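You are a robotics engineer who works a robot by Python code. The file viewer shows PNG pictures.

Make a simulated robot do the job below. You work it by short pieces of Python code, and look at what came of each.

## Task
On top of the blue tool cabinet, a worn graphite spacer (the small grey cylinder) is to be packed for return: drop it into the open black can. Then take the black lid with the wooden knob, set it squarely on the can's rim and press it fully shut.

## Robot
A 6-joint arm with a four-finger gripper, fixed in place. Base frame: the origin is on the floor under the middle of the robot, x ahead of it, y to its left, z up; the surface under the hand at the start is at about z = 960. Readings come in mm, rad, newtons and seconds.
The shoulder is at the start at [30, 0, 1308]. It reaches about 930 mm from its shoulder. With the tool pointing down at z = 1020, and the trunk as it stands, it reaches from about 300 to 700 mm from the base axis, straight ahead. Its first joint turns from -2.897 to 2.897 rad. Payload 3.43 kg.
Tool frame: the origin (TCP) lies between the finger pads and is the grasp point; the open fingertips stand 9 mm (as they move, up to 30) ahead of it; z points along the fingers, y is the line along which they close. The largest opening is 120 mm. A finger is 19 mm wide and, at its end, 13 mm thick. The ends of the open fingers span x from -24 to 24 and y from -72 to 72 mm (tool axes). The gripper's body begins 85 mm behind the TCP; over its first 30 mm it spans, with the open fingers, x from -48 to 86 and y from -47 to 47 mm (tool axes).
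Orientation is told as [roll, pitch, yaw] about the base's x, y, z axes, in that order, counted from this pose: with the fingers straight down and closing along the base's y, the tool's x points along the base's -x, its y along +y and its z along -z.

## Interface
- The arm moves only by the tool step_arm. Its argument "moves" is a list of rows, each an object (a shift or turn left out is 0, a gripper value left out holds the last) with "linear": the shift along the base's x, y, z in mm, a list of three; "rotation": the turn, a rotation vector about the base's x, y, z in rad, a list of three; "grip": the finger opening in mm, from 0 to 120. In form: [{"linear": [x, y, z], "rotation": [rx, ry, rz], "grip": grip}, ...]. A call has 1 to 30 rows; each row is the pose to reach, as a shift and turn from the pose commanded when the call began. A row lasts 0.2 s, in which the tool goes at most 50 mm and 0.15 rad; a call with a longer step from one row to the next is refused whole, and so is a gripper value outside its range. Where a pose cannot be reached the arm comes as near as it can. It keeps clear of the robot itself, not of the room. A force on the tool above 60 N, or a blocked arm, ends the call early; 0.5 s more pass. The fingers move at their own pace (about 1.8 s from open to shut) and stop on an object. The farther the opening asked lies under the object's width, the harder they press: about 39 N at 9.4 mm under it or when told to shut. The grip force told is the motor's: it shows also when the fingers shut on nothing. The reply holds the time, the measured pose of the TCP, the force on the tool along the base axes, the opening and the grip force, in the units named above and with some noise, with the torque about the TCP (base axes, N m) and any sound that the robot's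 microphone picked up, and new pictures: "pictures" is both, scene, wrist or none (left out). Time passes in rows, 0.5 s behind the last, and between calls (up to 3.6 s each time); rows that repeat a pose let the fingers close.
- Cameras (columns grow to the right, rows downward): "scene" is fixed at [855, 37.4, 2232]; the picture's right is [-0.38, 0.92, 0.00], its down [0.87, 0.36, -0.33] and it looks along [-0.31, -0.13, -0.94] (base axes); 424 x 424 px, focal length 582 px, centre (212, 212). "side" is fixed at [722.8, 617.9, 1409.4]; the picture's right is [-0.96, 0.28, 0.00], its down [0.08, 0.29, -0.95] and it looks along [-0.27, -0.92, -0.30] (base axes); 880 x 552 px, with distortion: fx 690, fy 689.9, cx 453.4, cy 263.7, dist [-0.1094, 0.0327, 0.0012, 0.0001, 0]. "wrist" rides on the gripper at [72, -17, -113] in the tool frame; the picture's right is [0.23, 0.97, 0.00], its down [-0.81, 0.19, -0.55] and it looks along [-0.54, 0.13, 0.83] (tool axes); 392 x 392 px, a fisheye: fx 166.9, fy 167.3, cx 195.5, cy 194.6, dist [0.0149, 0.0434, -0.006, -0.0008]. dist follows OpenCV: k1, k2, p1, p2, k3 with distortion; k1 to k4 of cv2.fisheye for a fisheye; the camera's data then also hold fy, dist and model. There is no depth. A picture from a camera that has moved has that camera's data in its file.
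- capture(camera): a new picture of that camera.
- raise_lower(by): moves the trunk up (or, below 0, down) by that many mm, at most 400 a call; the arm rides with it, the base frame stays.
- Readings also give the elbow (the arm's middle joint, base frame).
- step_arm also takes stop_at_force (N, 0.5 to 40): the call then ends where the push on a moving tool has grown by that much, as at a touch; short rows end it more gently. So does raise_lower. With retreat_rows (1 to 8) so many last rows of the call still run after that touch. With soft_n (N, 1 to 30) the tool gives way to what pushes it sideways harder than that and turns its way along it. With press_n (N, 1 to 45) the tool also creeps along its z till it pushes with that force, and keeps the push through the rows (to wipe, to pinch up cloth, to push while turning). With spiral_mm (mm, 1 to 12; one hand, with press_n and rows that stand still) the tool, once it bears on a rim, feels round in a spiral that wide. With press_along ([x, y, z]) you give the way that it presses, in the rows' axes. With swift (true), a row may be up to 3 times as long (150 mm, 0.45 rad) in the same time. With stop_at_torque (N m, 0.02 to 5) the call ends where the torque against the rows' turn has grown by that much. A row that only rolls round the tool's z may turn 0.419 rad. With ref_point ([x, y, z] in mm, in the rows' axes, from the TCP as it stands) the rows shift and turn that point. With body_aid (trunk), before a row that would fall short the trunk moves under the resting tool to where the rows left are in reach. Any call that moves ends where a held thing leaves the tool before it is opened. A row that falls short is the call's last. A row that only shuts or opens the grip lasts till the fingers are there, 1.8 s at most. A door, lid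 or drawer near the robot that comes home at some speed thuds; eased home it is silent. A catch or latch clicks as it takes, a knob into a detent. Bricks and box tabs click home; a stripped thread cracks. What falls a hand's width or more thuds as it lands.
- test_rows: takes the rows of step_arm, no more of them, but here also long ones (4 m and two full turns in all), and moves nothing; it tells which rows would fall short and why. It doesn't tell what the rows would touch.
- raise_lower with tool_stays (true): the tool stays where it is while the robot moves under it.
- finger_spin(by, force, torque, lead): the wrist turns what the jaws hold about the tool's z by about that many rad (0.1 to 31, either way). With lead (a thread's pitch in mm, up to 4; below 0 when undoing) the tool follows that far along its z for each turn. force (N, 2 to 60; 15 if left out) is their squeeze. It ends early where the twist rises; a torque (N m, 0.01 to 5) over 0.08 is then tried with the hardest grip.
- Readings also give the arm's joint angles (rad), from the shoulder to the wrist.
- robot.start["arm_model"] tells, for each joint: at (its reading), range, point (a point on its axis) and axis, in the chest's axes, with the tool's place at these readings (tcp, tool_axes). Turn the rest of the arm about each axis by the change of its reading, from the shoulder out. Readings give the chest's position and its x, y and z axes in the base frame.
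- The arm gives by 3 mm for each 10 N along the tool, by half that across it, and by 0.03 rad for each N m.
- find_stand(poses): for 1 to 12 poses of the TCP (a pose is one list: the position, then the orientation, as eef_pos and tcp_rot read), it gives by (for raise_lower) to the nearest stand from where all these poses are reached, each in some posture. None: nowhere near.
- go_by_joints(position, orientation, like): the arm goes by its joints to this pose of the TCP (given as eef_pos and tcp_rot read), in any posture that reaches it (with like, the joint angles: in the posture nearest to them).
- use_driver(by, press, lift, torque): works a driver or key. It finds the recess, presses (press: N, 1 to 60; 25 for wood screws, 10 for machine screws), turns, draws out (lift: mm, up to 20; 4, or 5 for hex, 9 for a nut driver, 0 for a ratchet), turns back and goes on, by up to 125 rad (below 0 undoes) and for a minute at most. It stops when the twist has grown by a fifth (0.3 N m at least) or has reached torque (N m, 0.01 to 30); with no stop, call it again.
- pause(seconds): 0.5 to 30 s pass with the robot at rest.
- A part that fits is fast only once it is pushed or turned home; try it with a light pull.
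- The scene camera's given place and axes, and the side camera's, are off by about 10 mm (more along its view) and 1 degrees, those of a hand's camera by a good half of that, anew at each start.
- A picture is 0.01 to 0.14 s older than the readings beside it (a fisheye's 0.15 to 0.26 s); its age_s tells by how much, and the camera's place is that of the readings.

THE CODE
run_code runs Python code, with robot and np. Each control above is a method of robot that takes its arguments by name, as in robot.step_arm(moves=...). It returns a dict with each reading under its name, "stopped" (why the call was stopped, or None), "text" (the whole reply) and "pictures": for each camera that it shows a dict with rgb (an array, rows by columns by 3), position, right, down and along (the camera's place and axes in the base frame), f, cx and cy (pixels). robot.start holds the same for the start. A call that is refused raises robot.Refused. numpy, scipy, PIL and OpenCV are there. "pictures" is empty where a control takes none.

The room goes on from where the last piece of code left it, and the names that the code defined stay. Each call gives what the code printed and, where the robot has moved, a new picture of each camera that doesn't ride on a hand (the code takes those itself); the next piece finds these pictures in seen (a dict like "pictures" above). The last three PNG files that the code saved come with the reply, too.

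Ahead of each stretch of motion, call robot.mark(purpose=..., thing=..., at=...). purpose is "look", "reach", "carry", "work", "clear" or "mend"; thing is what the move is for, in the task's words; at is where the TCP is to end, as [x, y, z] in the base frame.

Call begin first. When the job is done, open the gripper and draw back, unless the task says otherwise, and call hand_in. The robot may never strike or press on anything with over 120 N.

Request:
begin()

```text
The code runs in /workdir/runs/start0.
clock: 0.0
eef_pos: [464.0, 33.7, 1314.2]
tcp_rot: [0.002, 0.0, 0.0]
force: [0.3, 0.6, -0.4]
wrist_torque: [0.02, -0.01, 0.01]
width: 119.7
grasp_force: 0.1
joint angles: [-0.077, 0.234, 0.0, 1.7, 0.0, 1.208, 0.077]
elbow: [148.0, 9.3, 1643.6]
trunk travel left (down, up): [-219.0, 221.0]
chest position: [0.3, 0.3, 1307.6]
chest axes: [[1.0, 0.0, 0.0], [0.0, 1.0, 0.0], [0.0, 0.0, 1.0]]
at 0 s; pictures: scene, side
```

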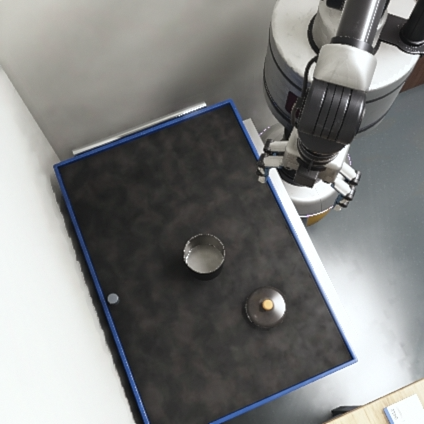

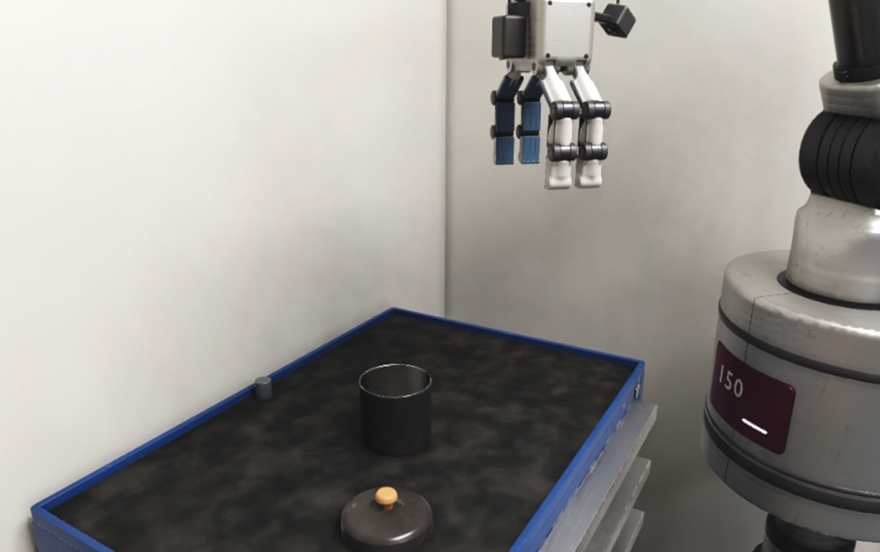

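```python
import cv2, json
from PIL import Image
print(robot.start.keys())
print({k:v for k,v in robot.start.items() if k not in('pictures','text')})
P={}
for c in ['scene','side','wrist']:
    r=robot.capture(camera=c)
    p=r['pictures'][c]; P[c]=p
    print(c,{k:v for k,v in p.items() if k!='rgb'})
def save(p,name,box=None,s=2):
    im=p['rgb'] if isinstance(p,dict) else p
    im=np.array(im,dtype=np.uint8)
    if box: im=im[box[1]:box[3],box[0]:box[2]]
    im=cv2.resize(im,None,fx=s,fy=s,interpolation=cv2.INTER_CUBIC)
    Image.fromarray(im).save(name)
save(P['scene'],'a.png',(80,200,320,360),5)
save(P['side'],'b.png',(220,332,480,552),5)
save(P['wrist'],'c.png',None,3)
```

```text
dict_keys(['stopped', 'text', 'clock', 'eef_pos', 'tcp_rot', 'force', 'wrist_torque', 'width', 'grasp_force', 'joint angles', 'elbow', 'trunk travel left (down, up)', 'chest position', 'chest axes', 'pictures', 'arm_model'])
{'stopped': None, 'clock': 0.0, 'eef_pos': [464.0, 33.7, 1314.2], 'tcp_rot': [0.002, 0.0, 0.0], 'force': [0.3, 0.6, -0.4], 'wrist_torque': [0.02, -0.01, 0.01], 'width': 119.7, 'grasp_force': 0.1, 'joint angles': [-0.077, 0.234, 0.0, 1.7, 0.0, 1.208, 0.077], 'elbow': [148.0, 9.3, 1643.6], 'trunk travel left (down, up)': [-219.0, 221.0], 'chest position': [0.3, 0.3, 1307.6], 'chest axes': [[1.0, 0.0, 0.0], [0.0, 1.0, 0.0], [0.0, 0.0, 1.0]], 'arm_model': {'at': [-0.07662, 0.23318, 0.0, 1.7003, 0.0, 1.20812, 0.07645], 'range': [[-2.86234, 2.86234], [-1.46608, 2.05949], [0.0, 0.0], [0.03491, 2.56563], [-2.86234, 2.86234], [-2.00713, 2.00713], [-3.00197, 3.00197]], 'point': [[30.0, 0.0, -163.8], [30.0, 0.0, 0.0], [54.4, 1.9, 103.2], [147.4, 9.0, 335.5], [257.8, 17.5, 333.0], [464.7, 33.4, 254.3], [464.7, 33.4, 184.3]], 'axis': [[0.0, 0.0, -1.0], [-0.0765, 0.9971, 0.0], [0.0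, 0.0, 0.0], [-0.0765, 0.9971, 0.0], [0.9322, 0.0715, -0.3548], [-0.0765, 0.9971, 0.0], [0.0, 0.0, -1.0]], 'slides': [False, False, False, False, False, False, False], 'tcp': [464.7, 33.3, 6.3], 'tool_axes': [[-1.0, -0.0001, 0.0], [-0.0001, 1.0, 0.0], [0.0, 0.0, -1.0]]}}
scene {'position': array([ 855. ,   37.4, 2232. ]), 'right': array([-0.3843,  0.9232,  0.    ]), 'down': array([ 0.8705,  0.3624, -0.3332]), 'along': array([-0.3076, -0.128 , -0.9429]), 'f': 582.5, 'cx': 212.0, 'cy': 212.0, 'age_s': 0.048}
side {'position': array([ 722.8,  617.9, 1409.4]), 'right': array([-0.9597,  0.2809,  0.    ]), 'down': array([ 0.0836,  0.2856, -0.9547]), 'along': array([-0.2682, -0.9163, -0.2976]), 'f': 690.0, 'cx': 453.4, 'cy': 263.7, 'fy': 689.9, 'dist': array([-1.094e-01,  3.270e-02,  1.200e-03,  1.000e-04,  0.000e+00]), 'model': 'radial', 'age_s': 0.049}
wrist {'position': array([ 392.3,   16.5, 1427.6]), 'right': array([-2.306e-01,  9.730e-01,  9.000e-04]), 'down': array([0.8111, 0.1917, 0.5526]), 'along': array([ 0.5376,  0.1282, -0.8334]), 'f': 166.9, 'cx': 195.5, 'cy': 194.6, 'fy': 167.3, 'dist': array([ 0.0149,  0.0434, -0.006 , -0.0008]), 'model': 'fisheye', 'age_s': 0.158}
at 0 s; pictures: a.png, b.png, c.png
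```

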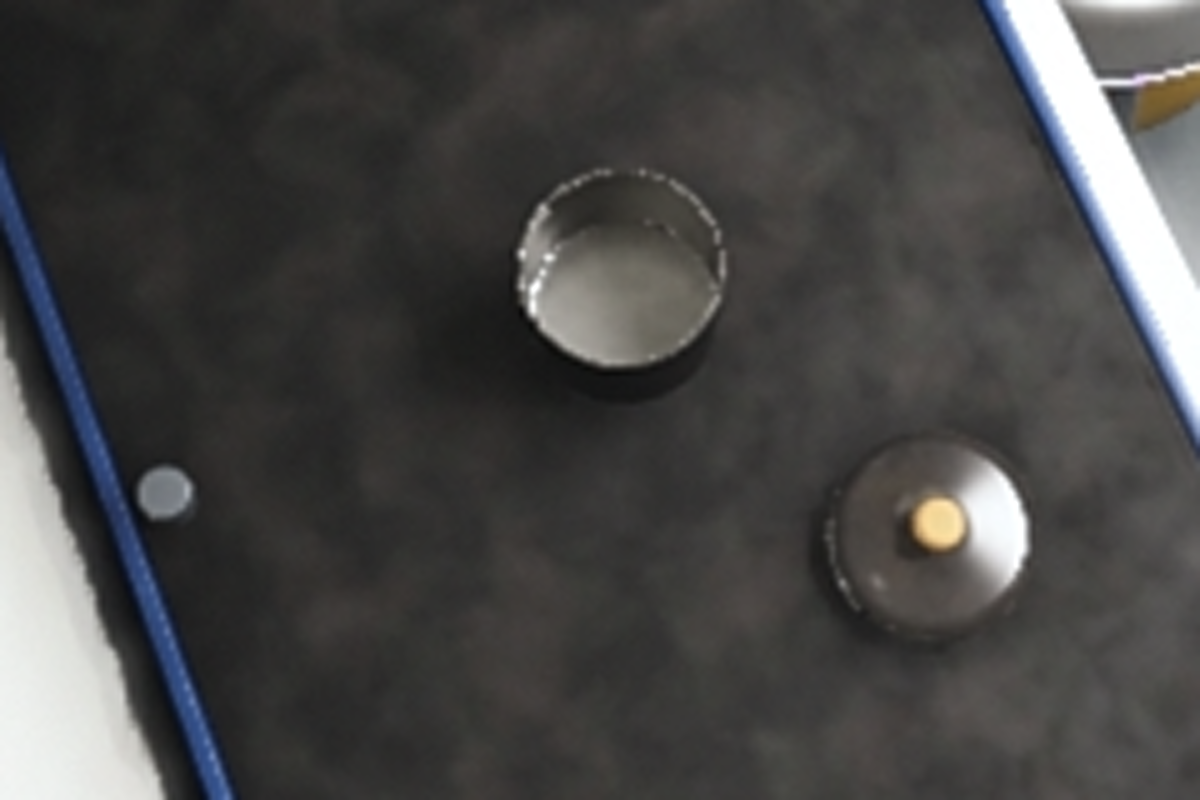

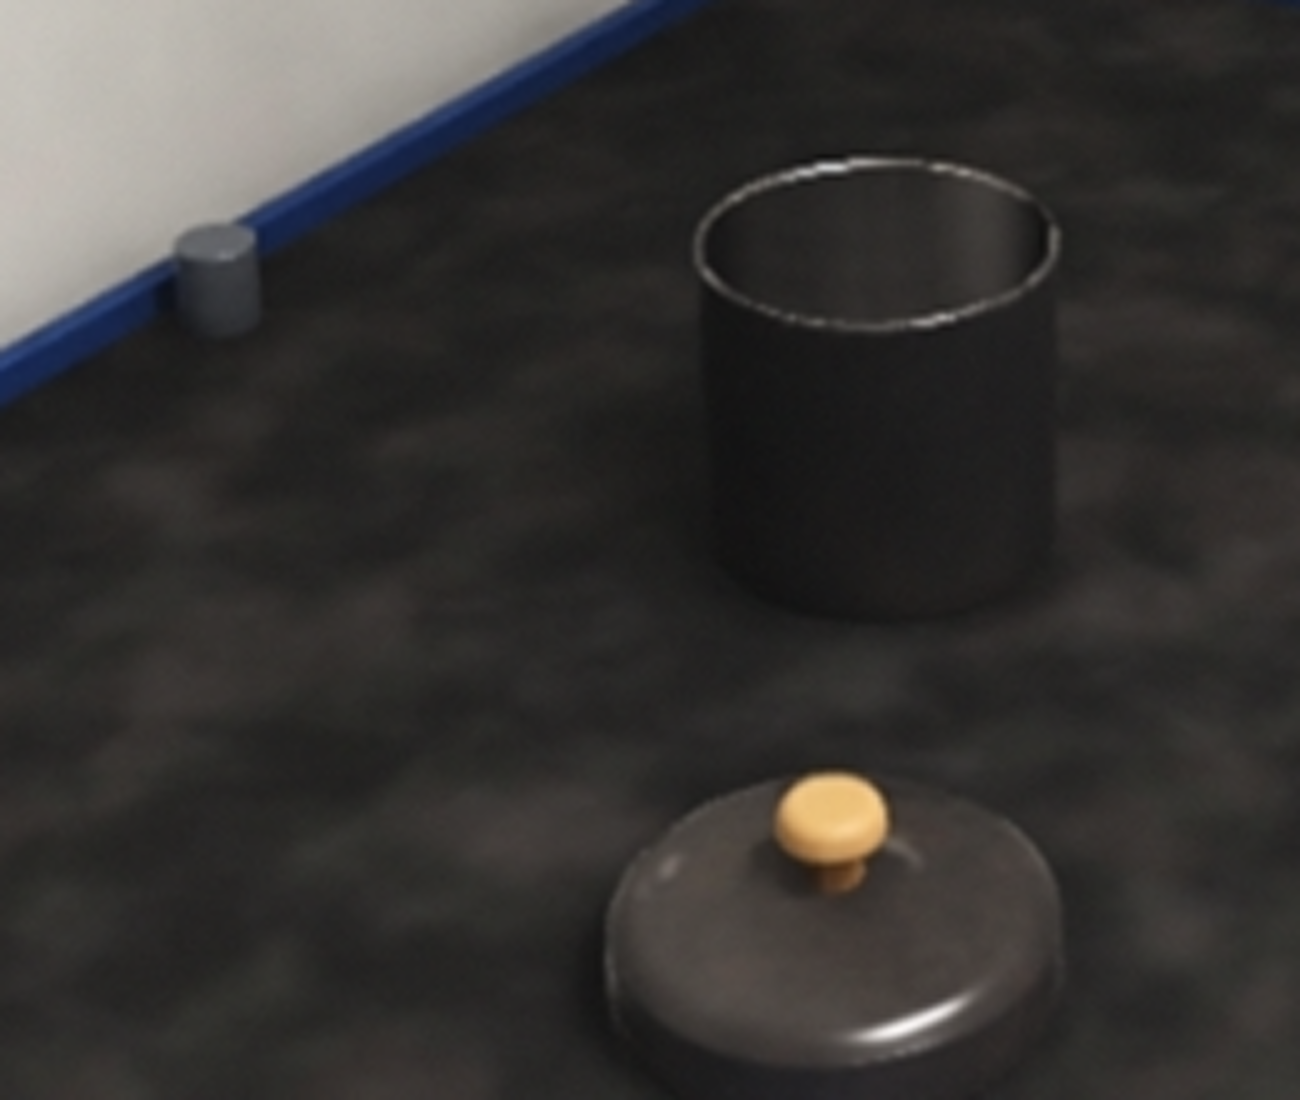

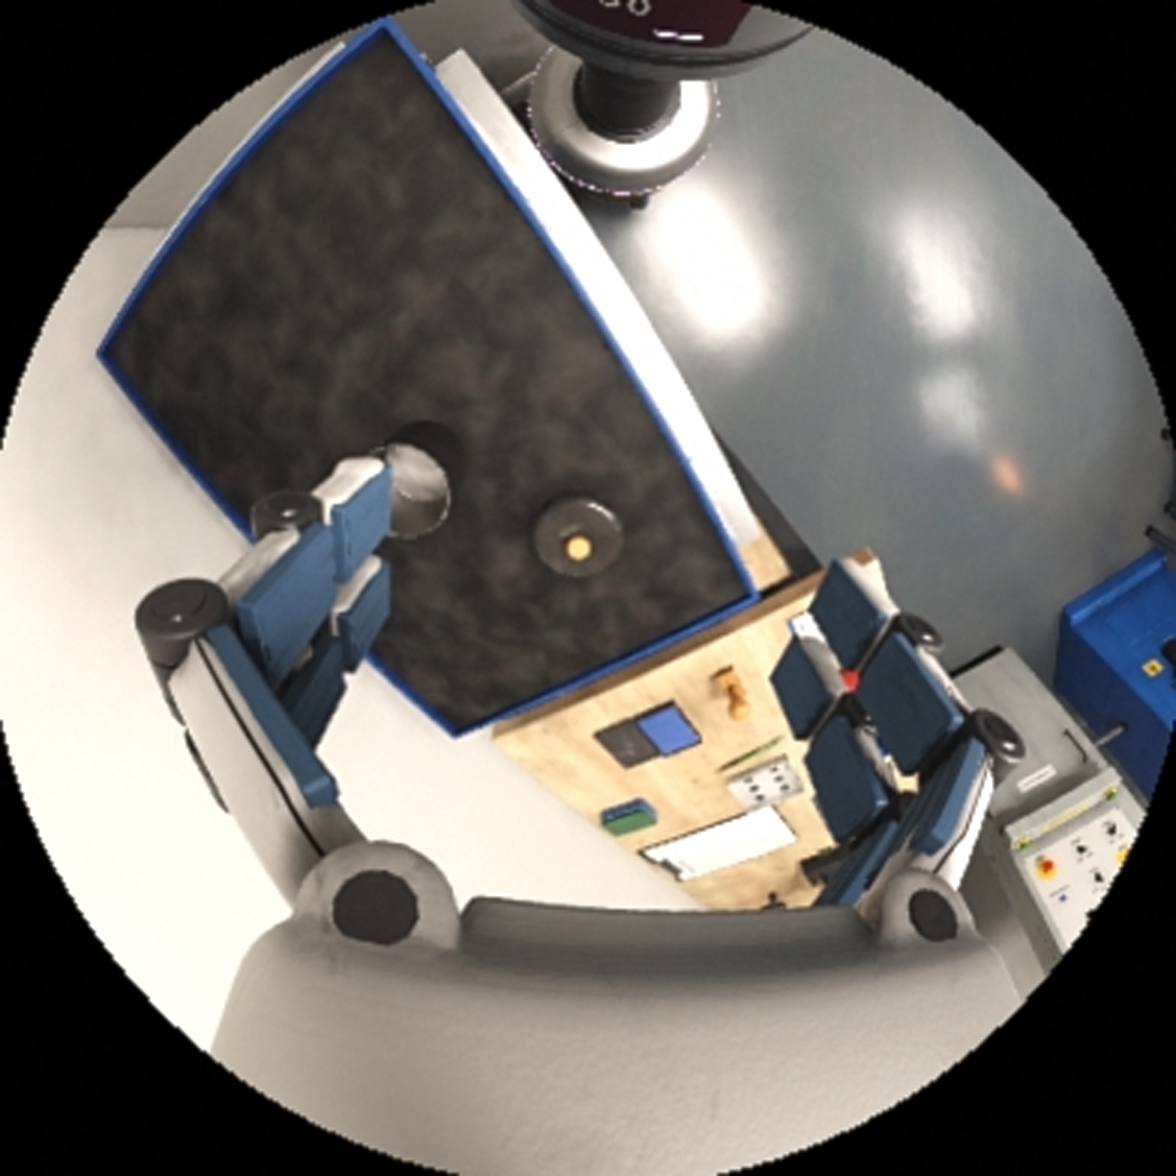

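```python
from scipy.spatial.transform import Rotation as R
from scipy.optimize import least_squares
def Kof(p): return np.array([[p['f'],0,p['cx']],[0,p.get('fy',p['f']),p['cy']],[0,0,1.]])
def Rof(p):
    M=np.array([p['right'],p['down'],p['along']],float); U,_,V=np.linalg.svd(M); return U@V
def norm(p,uv):
    uv=np.array(uv,float).reshape(-1,1,2); m=p.get('model')
    if m=='fisheye':
        x=(uv[:,0,0]-p['cx'])/p['f']; y=(uv[:,0,1]-p['cy'])/p['fy']; td=np.hypot(x,y); t=td.copy(); k=p['dist']
        for i in range(30):
            f=t*(1+k[0]*t**2+k[1]*t**4+k[2]*t**6+k[3]*t**8)-td
            t-=f/(1+3*k[0]*t**2+5*k[1]*t**4+7*k[2]*t**6+9*k[3]*t**8)
        s=np.sin(t)/np.maximum(td,1e-9)
        return np.c_[x*s,y*s,np.cos(t)]
    n=cv2.undistortPoints(uv,Kof(p),np.array(p['dist']) if m else None).reshape(-1,2)
    d=np.c_[n,np.ones(len(n))]; return d/np.linalg.norm(d,axis=1)[:,None]
def ray(p,uv): return (norm(p,uv)@Rof(p))
def proj(p,X):
    X=np.array(X,float).reshape(-1,3); c=(X-np.array(p['position']))@Rof(p).T; m=p.get('model')
    if m=='fisheye':
        r=np.hypot(c[:,0],c[:,1]); t=np.arctan2(r,c[:,2]); k=p['dist']
        td=t*(1+k[0]*t**2+k[1]*t**4+k[2]*t**6+k[3]*t**8)
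        return np.c_[p['cx']+p['f']*td*c[:,0]/r,p['cy']+p['fy']*td*c[:,1]/r]
    return cv2.projectPoints(c,np.zeros(3),np.zeros(3),Kof(p),np.array(p['dist']) if m else None)[0].reshape(-1,2)
def onz(p,uv,z):
    d=ray(p,uv); o=np.array(p['position']); return o+d*((z-o[2])/d[:,2])[:,None]
def tri(obs):
    A=np.zeros((3,3));b=np.zeros(3)
    for p,uv in obs:
        d=ray(p,uv)[0]; M=np.eye(3)-np.outer(d,d); A+=M; b+=M@np.array(p['position'])
    X=np.linalg.solve(A,b)
    return X.round(1),[ (proj(p,X)[0]-uv).round(1) for p,uv in obs]
def un(u,v,box,s): return ((u+.5)/s-.5+box[0],(v+.5)/s-.5+box[1])
A=lambda u,v:un(u,v,(80,200),5); B=lambda u,v:un(u,v,(220,332),5); C=lambda u,v:un(u,v,(0,0),3)
sc,sd,w0=P['scene'],P['side'],P['wrist']
print('spacer top',tri([(sc,A(165,491)),(sd,B(215,242))]))
print('can rim',tri([(sc,A(622,269)),(sd,B(877,243))]))
print('knob',tri([(sc,A(938,523)),(sd,B(832,806))]),tri([(sc,A(938,523)),(sd,B(832,806)),(w0,C(577,548))]))
print('corner',tri([(sc,(55,165)),(sd,(393,308)),(w0,C(98,353))]))
print('corner',tri([(sc,(232,99)),(sd,(644,361)),(w0,C(385,17))]))
print('corner',tri([(sc,(357,360)),(w0,C(760,600))]))
print('corner',tri([(sd,(31,509)),(w0,C(457,737))]))
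save(sc,'a.png',None,3);save(sd,'b.png',None,2)
```

```text
spacer top (array([ 724.3, -252.4,  988.1]), [array([-1.9,  5.3]), array([ 8.7, -2.4])])
can rim (array([ 570.9, -104.9, 1039.5]), [array([-2.5,  5.2]), array([ 9.9, -3.1])])
knob (array([ 614. ,   57.9, 1003.5]), [array([-2.4,  5.8]), array([13. , -4.3])]) (array([ 617.3,   60.6, 1010.1]), [array([-1.5,  7.2]), array([10. , -7.8]), array([ 0.2, -1.7])])
corner (array([ 496.9, -514.8,  977.5]), [array([-2. ,  6.9]), array([ 3.4, -5. ]), array([ 0.4, -2.8])])
corner (array([ 170.6, -205.8,  965.8]), [array([-4.4,  6.7]), array([ 6.4, -3.5]), array([ 0.9, -3.2])])
corner (array([ 639. ,  266.7, 1007.9]), [array([-0.9,  0.1]), array([ 0.6, -0. ])])
corner (array([975.3, -35.7, 979.6]), [array([-1.3, -1.4]), array([ 0.2, -0.4])])
at 0 s; pictures: a.png, b.png
```

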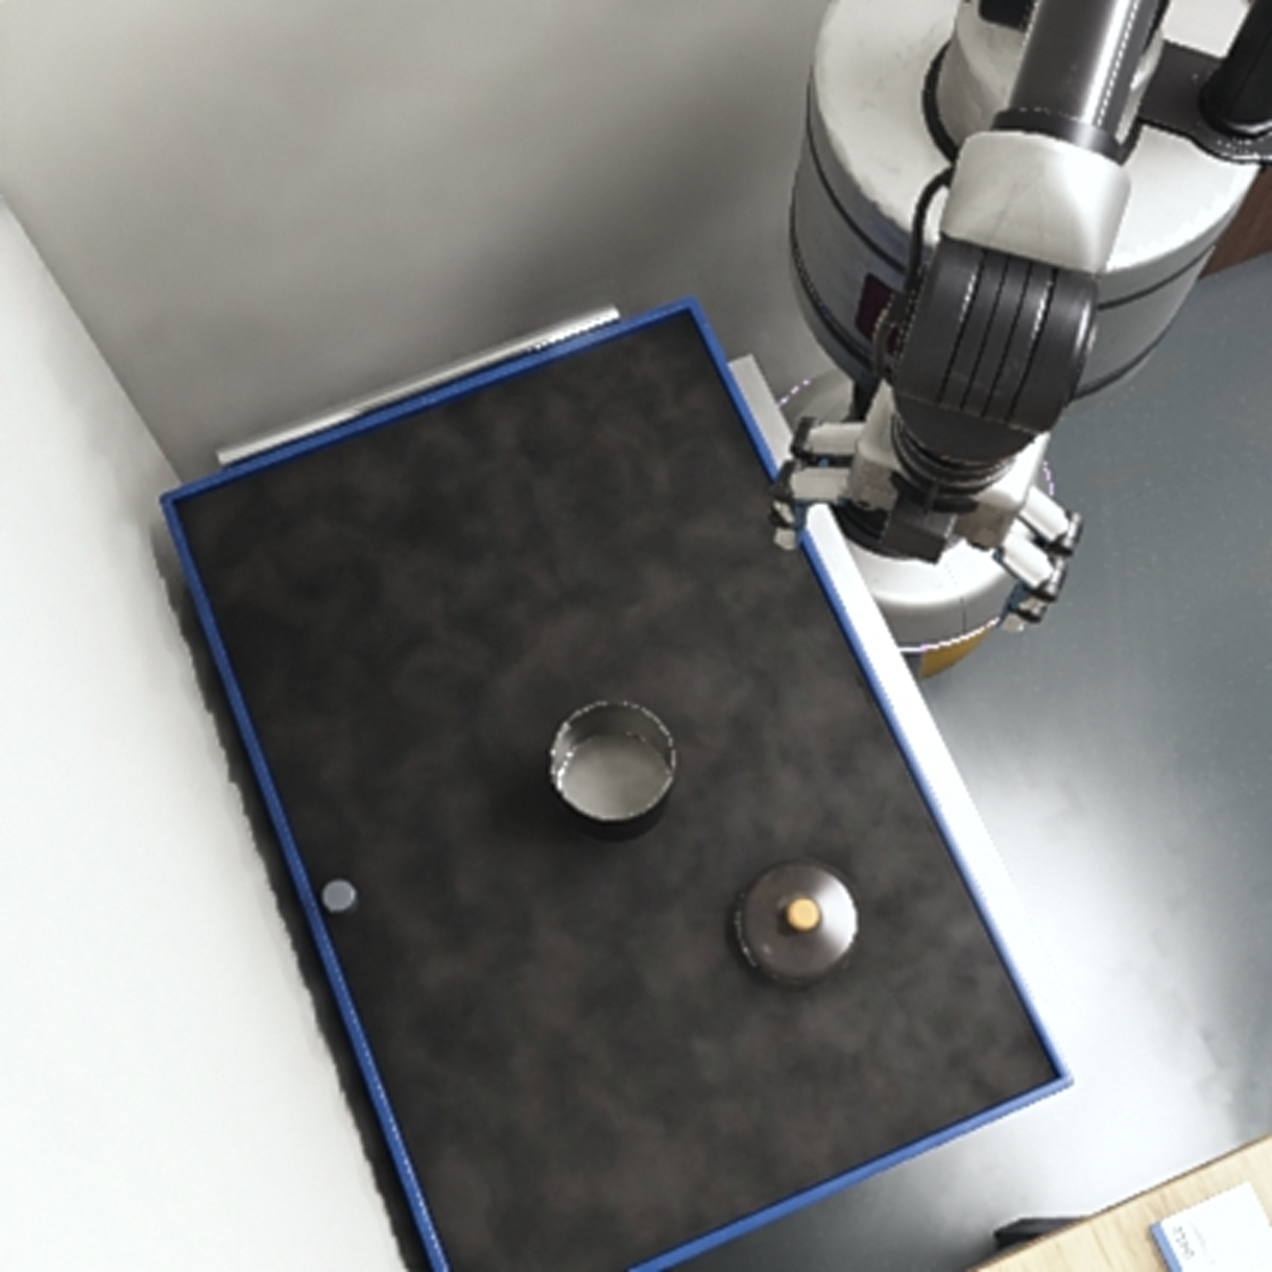

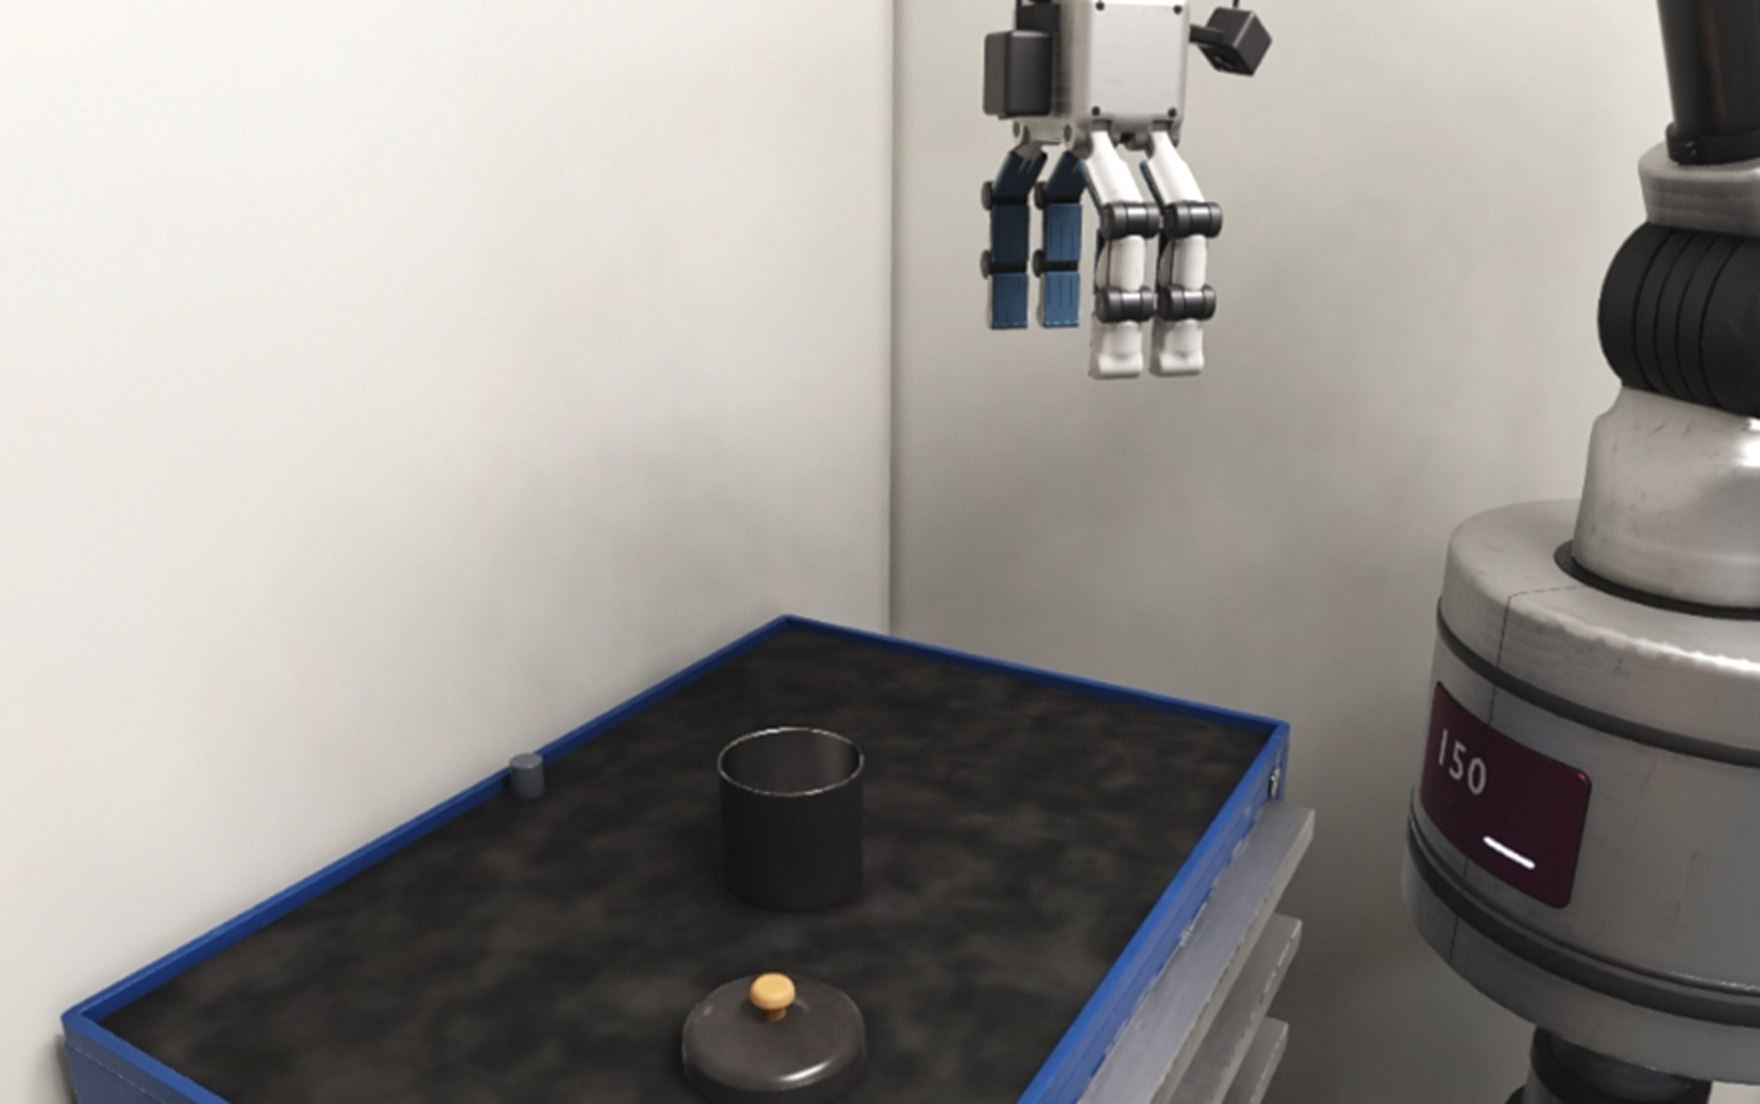

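```python
def avg(c,n=6):
    ps=[robot.capture(camera=c)['pictures'][c] for i in range(n)]
    p=dict(ps[-1]); p['rgb']=np.mean([q['rgb'].astype(float) for q in ps],0)
    if c=='wrist':
        for k in('position','right','down','along'): p[k]=np.mean([q[k] for q in ps],0)
    return p
def save(p,name,box=None,s=2,g=1.0,pts=None):
    im=p['rgb'] if isinstance(p,dict) else p
    im=np.array(im,dtype=np.float32)
    if box: im=im[box[1]:box[3],box[0]:box[2]]
    else: box=(0,0)
    im=cv2.resize(im,None,fx=s,fy=s,interpolation=cv2.INTER_CUBIC)
    im=np.ascontiguousarray((255*(np.clip(im,0,255)/255)**g).astype(np.uint8))
    if pts is not None:
        for u,v in pts:
            cv2.circle(im,(int(round((u-box[0]+.5)*s-.5)),int(round((v-box[1]+.5)*s-.5))),2,(255,0,0),-1)
    Image.fromarray(im).save(name)
sc=avg('scene');sd=avg('side');w0=avg('wrist')
T0=np.array([464.3,33.5,1314.1])
tips=np.array([T0+[x,y,-9] for x in(-24,-5,5,24) for y in(-72,-60,60,72)])
save(sd,'a.png',(470,0,650,200),6,pts=proj(sd,tips))
save(sc,'b.png',(245,120,375,220),9,pts=proj(sc,tips))
save(w0,'c.png',(80,130,320,280),6,pts=proj(w0,tips))
print(robot.capture(camera='side')['text'])
```

```text
taken
at 0 s; pictures: a.png, b.png, c.png
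```

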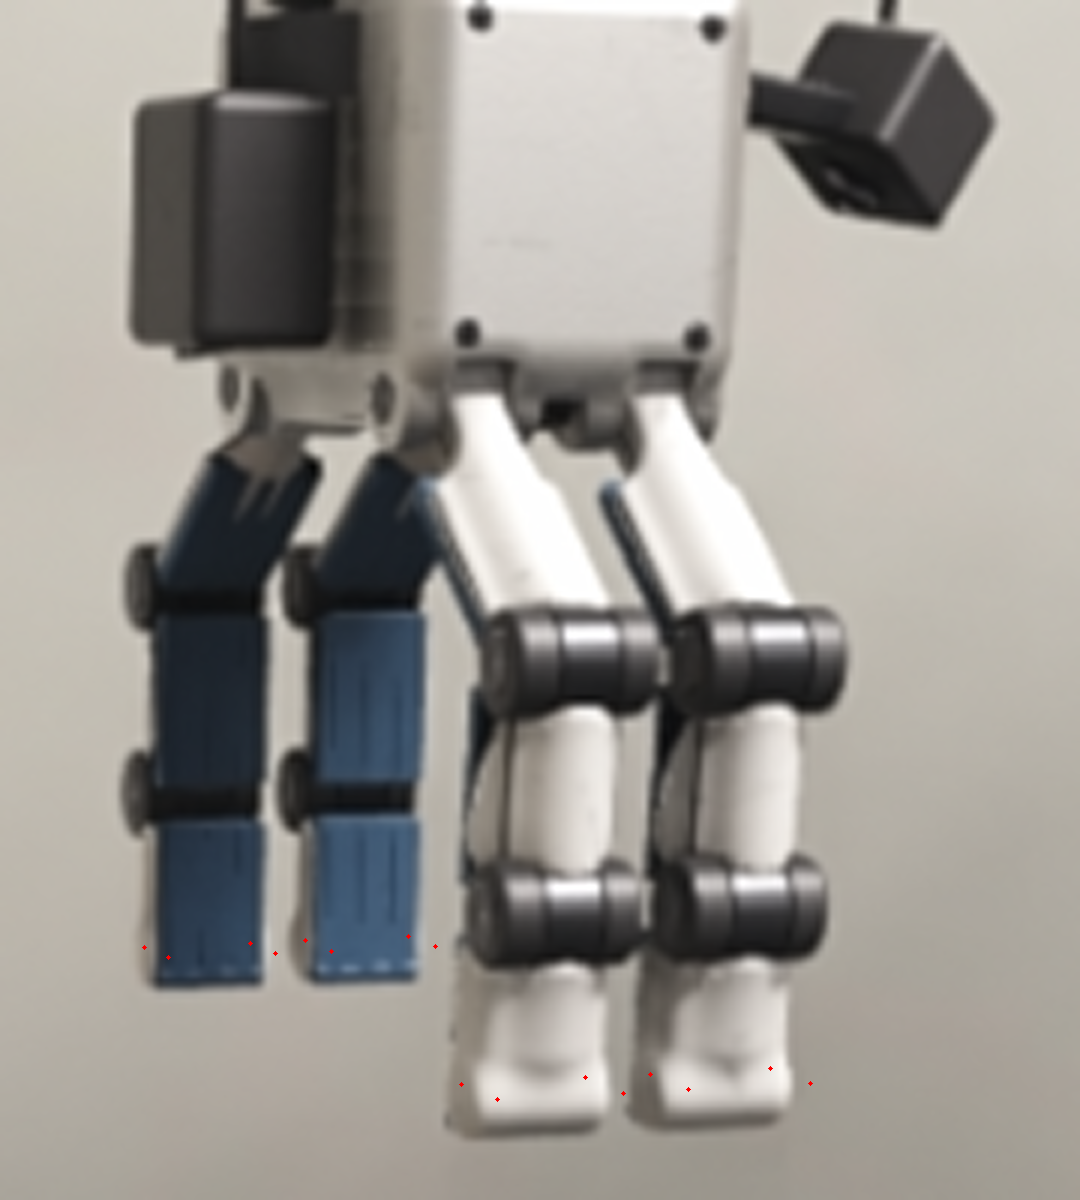

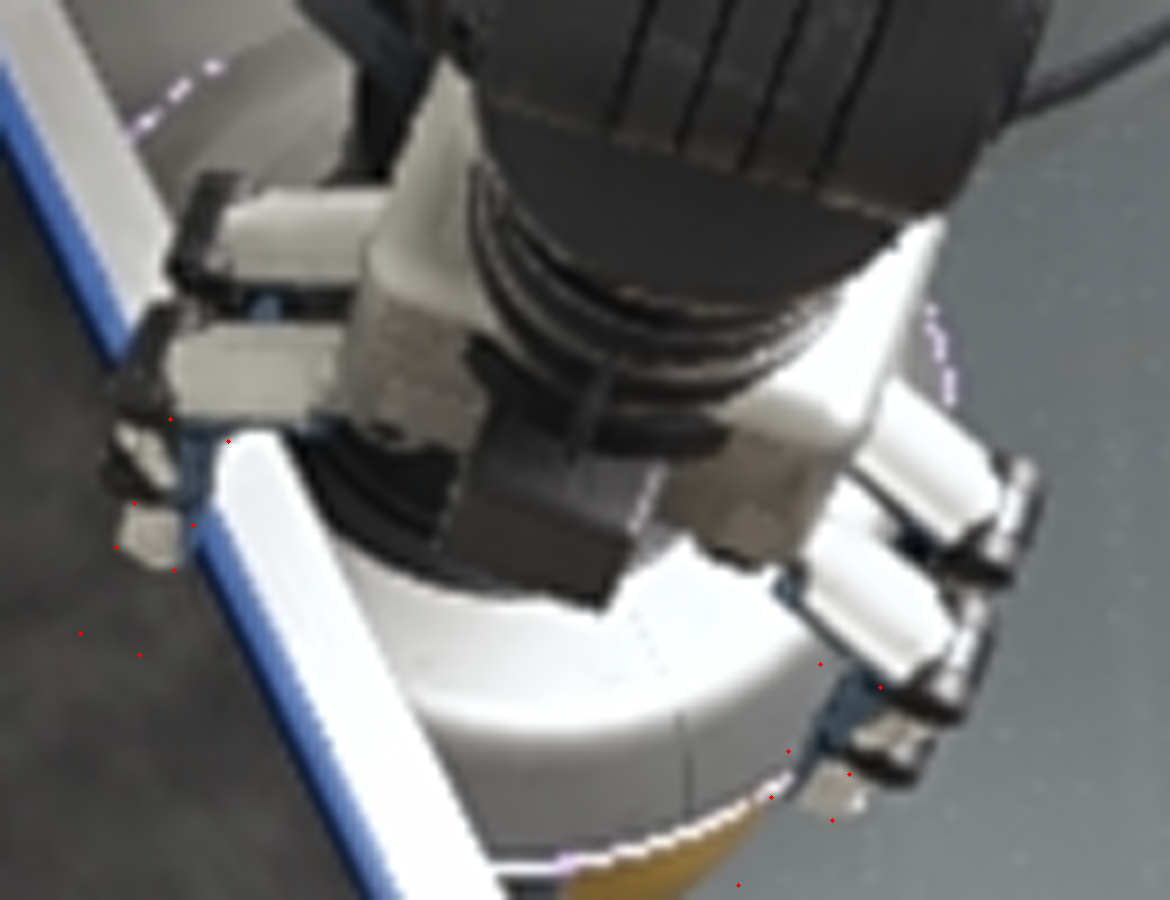

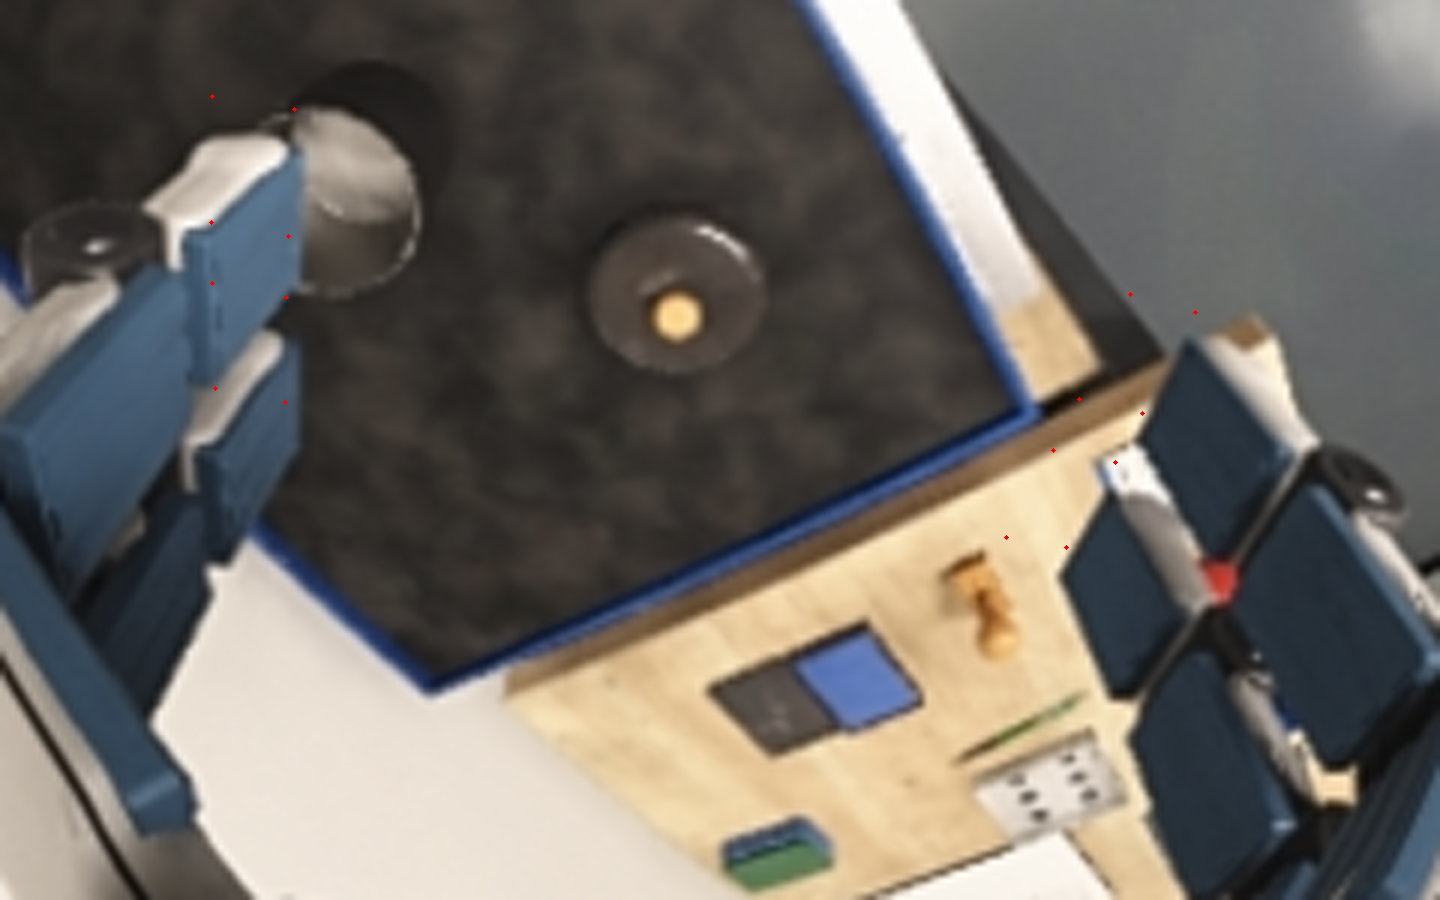

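```python
def tile(items,name,h=12,s=14,g=0.7,cols=4):
    ims=[]
    for p,(u,v) in items:
        im=np.pad(np.array(p['rgb'],np.float32),((h,h),(h,h),(0,0)))[v:v+2*h+1,u:u+2*h+1]
        im=cv2.resize(im,None,fx=s,fy=s,interpolation=cv2.INTER_CUBIC)
        im=np.ascontiguousarray((255*(np.clip(im,0,255)/255)**g).astype(np.uint8))
        c=im.shape[0]//2
        for k in range(-10,11,2):
            cv2.circle(im,(c+k*s,c),1 if k else 3,(255,0,0),-1);cv2.circle(im,(c,c+k*s),1,(255,0,0),-1)
        cv2.putText(im,f'{u},{v}',(4,16),0,.55,(0,255,0),1)
        ims.append(im)
    while len(ims)%cols: ims.append(np.zeros_like(ims[0]))
    Image.fromarray(np.vstack([np.hstack(ims[i:i+cols]) for i in range(0,len(ims),cols)])).save(name)
tile([(sc,(54,165)),(sc,(231,99)),(sc,(357,360)),(sd,(393,308)),(sd,(644,361)),(sd,(31,509)),(w0,(32,117)),(w0,(128,5)),(w0,(253,199)),(w0,(152,245)),(sd,(263,380)),(sc,(113,298))],'a.png')
```

```text
at 0 s; pictures: a.png
```

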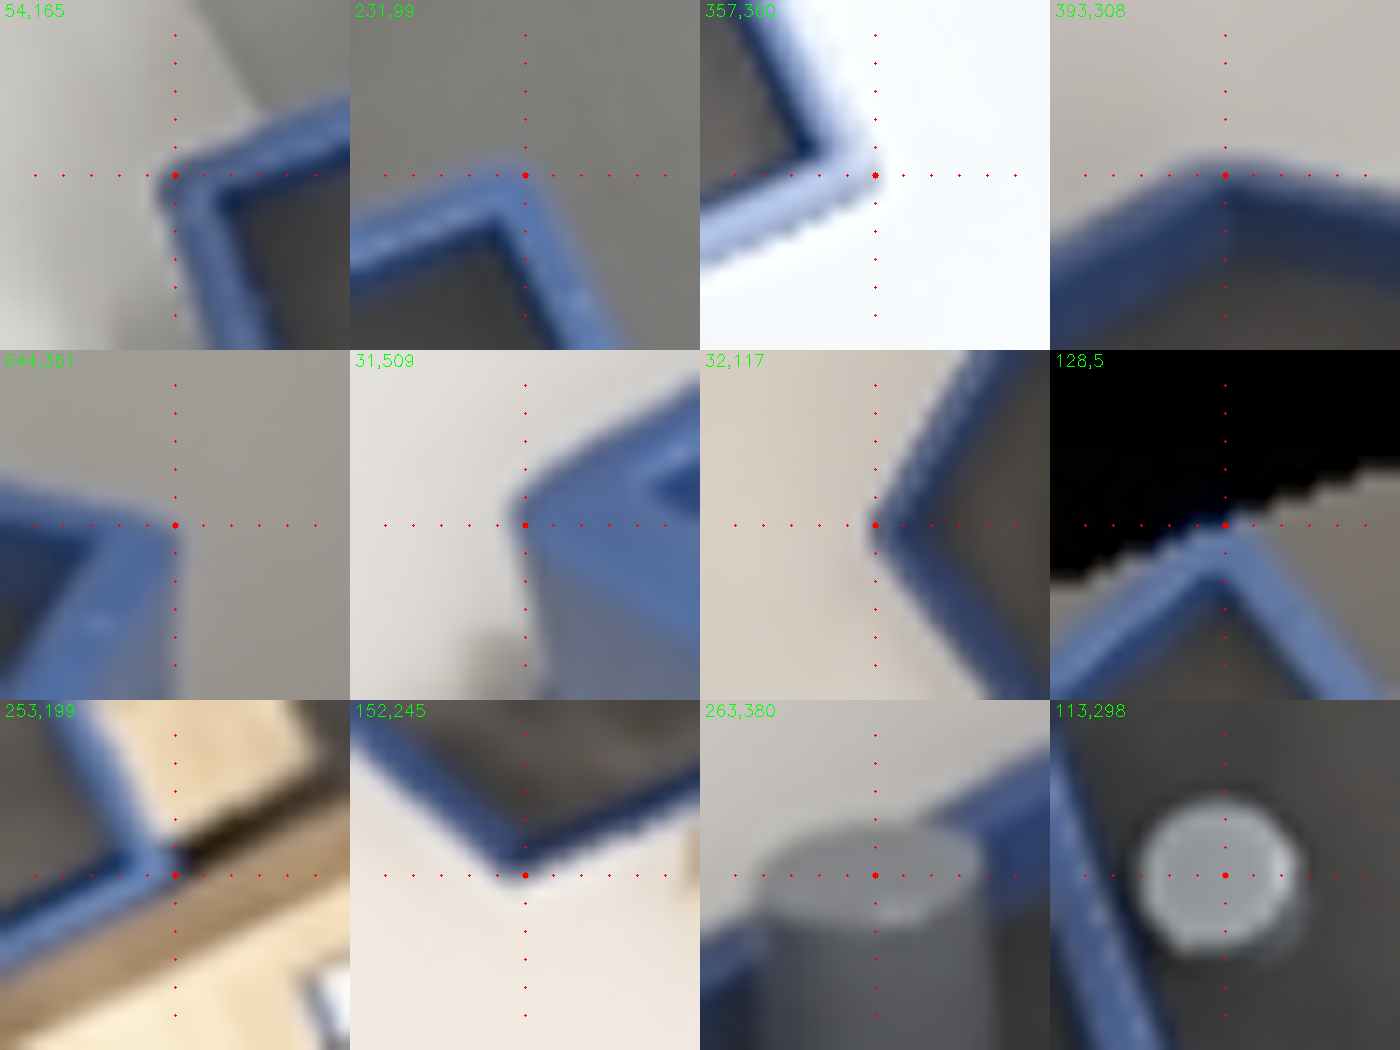

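```python
sc['cam']='scene';sd['cam']='side';w0['cam']='wrist'
def corr(p,d):
    q=dict(p); M=Rof(p); q['position']=np.array(p['position'])+M.T@d[:3]
    M2=R.from_rotvec(d[3:]).as_matrix()@M
    q['right'],q['down'],q['along']=M2; return q
S=lambda u,v:un(u,v,(470,0),6); Sc=lambda u,v:un(u,v,(245,120),9); W=lambda u,v:un(u,v,(80,130),6)
known=[(sd,T0+[24,-60,-9],S(157,988),1),(sd,T0+[5,-60,-9],S(262,985),1),(sd,T0+[-5,-60,-9],S(315,982),1),(sd,T0+[-24,-60,-9],S(418,979),1),
(sd,T0+[5,72,-9],S(606,1132),1.5),(sd,T0+[-24,72,-9],S(792,1122),1.5),
(sc,T0+[24,-60,-9],Sc(180,578),1),(sc,T0+[24,60,-9],Sc(790,803),1)]
for x,a,b in[(-24,(302,150),(1190,338)),(-5,(300,285),(1137,443)),(5,(298,343),(1108,493)),(24,(298,450),(1060,578))]:
    known+= [(w0,T0+[x,-60,-9],W(*a),1),(w0,T0+[x,60,-9],W(*b),1)]
obs=[('c0',sc,(52.6,164.5)),('c1',sc,(231.2,97.8)),('c2',sc,(357.6,360.8)),('c0',sd,(392,306.5)),('c1',sd,(644.7,361)),('c3',sd,(29.5,508)),
('c0',w0,(31.2,117.3)),('c1',w0,(128.3,4)),('c2',w0,(253.5,199.3)),('c3',w0,(151.3,245.9)),
('sp',sd,(262.6,380)),('sp',sc,(112.5,297.9)),('knob',sc,A(938,523)),('knob',sd,B(832,818)),('knob',w0,W(677,316))]
circ=[('can',sc,[A(519,268),A(725,268),A(620,171),A(622,367),A(552,200),A(695,198),A(545,337),A(695,338)]),
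('can',sd,[B(697,250),B(1057,238),B(875,160),B(875,326),B(760,183),B(990,177),B(760,307),B(990,306)]),
('can',w0,[W(420,215),W(345,294),W(397,271),W(385,135),W(310,108)])]
X0={'scene':np.zeros(6),'side':np.zeros(6),'wrist':np.zeros(6),'cab':np.array([490,-515,972,np.pi/4,680,450.]),'sp':np.array([724,-252,988.]),'knob':np.array([614,58,1003.]),'can':np.array([571,-105,1040,43.])}
def cabpts(c):
    a=np.array([np.cos(c[3]),np.sin(c[3]),0]);b=np.array([-a[1],a[0],0]);o=c[:3]
    return {'c0':o,'c1':o+b*c[5],'c2':o+b*c[5]+a*c[4],'c3':o+a*c[4]}
def circres(q,c,uv):
    Q=onz(q,uv,c[2]); d=Q[:,:2]-c[:2]; an=np.arctan2(d[:,1],d[:,0])
    f=lambda an:proj(q,np.c_[c[0]+c[3]*np.cos(an),c[1]+c[3]*np.sin(an),np.full(len(an),c[2])])
    p0=f(an);t=f(an+.01)-f(an-.01);t/=np.linalg.norm(t,axis=1)[:,None];e=np.array(uv)-p0
    return e[:,0]*t[:,1]-e[:,1]*t[:,0]
def BA(verbose=True):
    ks=list(X0);sz=np.cumsum([0]+[len(X0[k]) for k in ks])
    up=lambda x:{k:x[sz[i]:sz[i+1]] for i,k in enumerate(ks)}
    def res(x,show=False):
        V=up(x);r=[]
        for k,s in(('scene',1),('side',1),('wrist',.6)): r+=list(V[k]/(s*np.array([7,7,12,.012,.012,.012])))
        pts=dict(V);pts.update(cabpts(V['cab']));cache={}
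        def cq(p):
            if id(p) not in cache: cache[id(p)]=corr(p,V[p['cam']])
            return cache[id(p)]
        for p,X,uv,s in known:
            e=proj(cq(p),X)[0]-uv;r+=list(e/s)
            if show:print('k',p['cam'],e.round(1),end='; ')
        for n,p,uv in obs:
            e=proj(cq(p),pts[n][:3])[0]-uv;r+=list(e/.6)
            if show:print(n,p['cam'],e.round(1),end='; ')
        for n,p,uv in circ:
            e=circres(cq(p),V[n],uv);r+=list(e/.5/max(1,np.sqrt(len(e)/12)))
            if show:print(n,p['cam'],'mean %.2f rms %.2f'%(e.mean(),np.sqrt((e**2).mean())),end='; ')
        return np.array(r)
    s=least_squares(res,np.concatenate([X0[k] for k in ks]),x_scale='jac')
    V=up(s.x);Sg=up(np.sqrt(np.diag(np.linalg.pinv(s.jac.T@s.jac))))
    if verbose: res(s.x,True);print()
    np.set_printoptions(suppress=True,linewidth=160)
    for k in ks:print(k,V[k].round(3),'+-',Sg[k].round(3))
    return V
V=BA()
scc,sdc,wc=corr(sc,V['scene']),corr(sd,V['side']),corr(w0,V['wrist'])
c=V['cab'];a=np.array([np.cos(c[3]),np.sin(c[3]),0]);b=np.array([-a[1],a[0],0])
print('spacer from back outer edge',(V['sp']-c[:3])@b)
# room corner: vertical line
d1=ray(sdc,(446,250))[0];d2=ray(scc,(60,160))[0];d2b=ray(scc,(2,66))[0];d3=ray(wc,C(150,228))[0]
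def x2(p,d,q,e):
    t=np.linalg.solve(np.c_[d[:2],-e[:2]],(q['position']-p['position'])[:2]);X=p['position']+t[0]*d;return X.round(),(X-c[:3])@b
print(x2(sdc,d1,scc,d2),x2(sdc,d1,scc,d2b),x2(sdc,d1,wc,d3))
```

```text
k side [-0.4 -0.2]; k side [-0.1 -0.3]; k side [ 0.4 -0.1]; k side [ 0.6 -0.2]; k side [-0.4  0.1]; k side [-0.1  0.4]; k scene [0.3 0.1]; k scene [-0.4  0.3]; k wrist [ 0.5 -0.7]; k wrist [ 0.1 -0.6]; k wrist [-0.  -0.7]; k wrist [-0.4 -0.1]; k wrist [0.1 0.3]; k wrist [-0.3  0.2]; k wrist [0.2 0.6]; k wrist [-0.8  0.9]; c0 scene [-0.1  0.1]; c1 scene [-0.1  0.3]; c2 scene [0.3 0.3]; c0 side [-0.1  0.2]; c1 side [-0.1 -0.1]; c3 side [ 0.1 -0.1]; c0 wrist [ 0.3 -0.2]; c1 wrist [-0.1 -0.6]; c2 wrist [-0.2 -0.1]; c3 wrist [ 0.  -0.1]; sp side [ 0.1 -0. ]; sp scene [-0.   0.1]; knob scene [-0.1  0.3]; knob side [ 0.1 -0. ]; knob wrist [-0. -0.]; can scene mean -0.11 rms 0.29; can side mean 0.08 rms 0.21; can wrist mean -0.02 rms 0.16; 
scene [-2.418 -0.046  3.54   0.014  0.006 -0.006] +- [4.584 4.537 6.944 0.004 0.004 0.004]
side [ 2.449 -5.165 -0.952  0.001 -0.001  0.01 ] +- [2.71  1.69  4.569 0.002 0.004 0.002]
wrist [-4.774 -6.028  8.282 -0.006  0.006 -0.009] +- [0.727 0.589 0.695 0.004 0.004 0.003]
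cab [ 498.108 -528.017  968.639    0.784  676.227  456.797] +- [2.392 5.157 3.147 0.004 5.1   3.724]
sp [ 731.314 -257.532  984.64 ] +- [2.313 3.372 3.164]
knob [620.892  54.482 998.718] +- [1.46  1.605 2.669]
can [ 577.664 -107.025 1040.072   42.756] +- [1.186 1.717 2.216 0.379]
spacer from back outer edge 26.79188074088712
(array([ 343., -720., 1010.]), np.float64(-26.754850224535428)) (array([ 345., -713., 1012.]), np.float64(-23.23983875502109)) (array([ 354., -683., 1021.]), np.float64(-8.02876207459358))
at 0 s; pictures: none, as the robot has not moved
```

```python
R0=np.diag([-1.,1,-1])
def Rr(rpy): return R.from_euler('xyz',rpy)
def axes(rpy): return Rr(rpy).as_matrix()@R0
cur={'p':np.array([464.4,33.5,1314.1]),'r':Rr([0,0,0]),'g':120.}
def path(pts,rpy=None,grip=None,speed=170,n=None,gspan=(0,1),rspan=(0,1)):
    # Bezier through control points, eased
    Cn=np.array([cur['p']]+[np.array(q,float) for q in pts]); t=np.linspace(0,1,400)[:,None,None]
    Q=np.repeat(Cn[None],400,0)
    while Q.shape[1]>1: Q=Q[:,:-1]*(1-t)+Q[:,1:]*t
    Q=Q[:,0]; L=np.r_[0,np.cumsum(np.linalg.norm(np.diff(Q,axis=0),axis=1))]
    rv=np.zeros(3) if rpy is None else (Rr(rpy)*cur['r'].inv()).as_rotvec()
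    if n is None: n=int(max(3,np.ceil(1.5*L[-1]/(speed*.2)),np.ceil(1.5*np.linalg.norm(rv)/.13/(rspan[1]-rspan[0]))))
    sm=lambda u:(lambda u:3*u*u-2*u**3)(np.clip(u,0,1))
    rows=[]
    for i in range(1,n+1):
        u=i/n;s=sm(u)*L[-1]
        p=np.array([np.interp(s,L,Q[:,k]) for k in range(3)])
        row={'linear':(p-cur['p']).round(2).tolist(),'rotation':(rv*sm((u-rspan[0])/(rspan[1]-rspan[0]))).round(5).tolist()}
        if grip is not None and u>gspan[0]: row['grip']=float(grip)
        rows.append(row)
    return rows
log=[]
def go(rows,**kw):
    r=robot.step_arm(moves=rows,**kw); print(r['text']); log.append(r)
    if r['stopped'] or 'press_n' in kw or 'soft_n' in kw:
        cur['p']=np.array(r['eef_pos']);cur['r']=Rr(r['tcp_rot'])
    else:
        cur['p']=cur['p']+rows[-1].get('linear',[0,0,0]);cur['r']=R.from_rotvec(rows[-1].get('rotation',[0,0,0]))*cur['r']
    print('cmd',cur['p'].round(1),cur['r'].as_euler('xyz').round(3))
    return r
for deg in (18,20,22):
    rs=[0,-np.radians(deg),-np.pi/4]; z=axes(rs)[:,2]
    tip=np.array([731.3+1.5,-257.5-1.5,971]); G=tip-29*z
    print(deg,z,G,robot.test_rows(moves=path([G],rs,56,speed=220))['text'])
```

```text
18 [ 0.21850801 -0.21850801 -0.95105652] [ 726.46326765 -252.66326765  998.58063897] every row is in reach
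20 [ 0.24184476 -0.24184476 -0.93969262] [ 725.78650188 -251.98650188  998.251086  ] every row is in reach
22 [ 0.26488686 -0.26488686 -0.92718385] [ 725.11828099 -251.31828099  997.88833178] every row is in reach
at 0 s; pictures: scene, side
```

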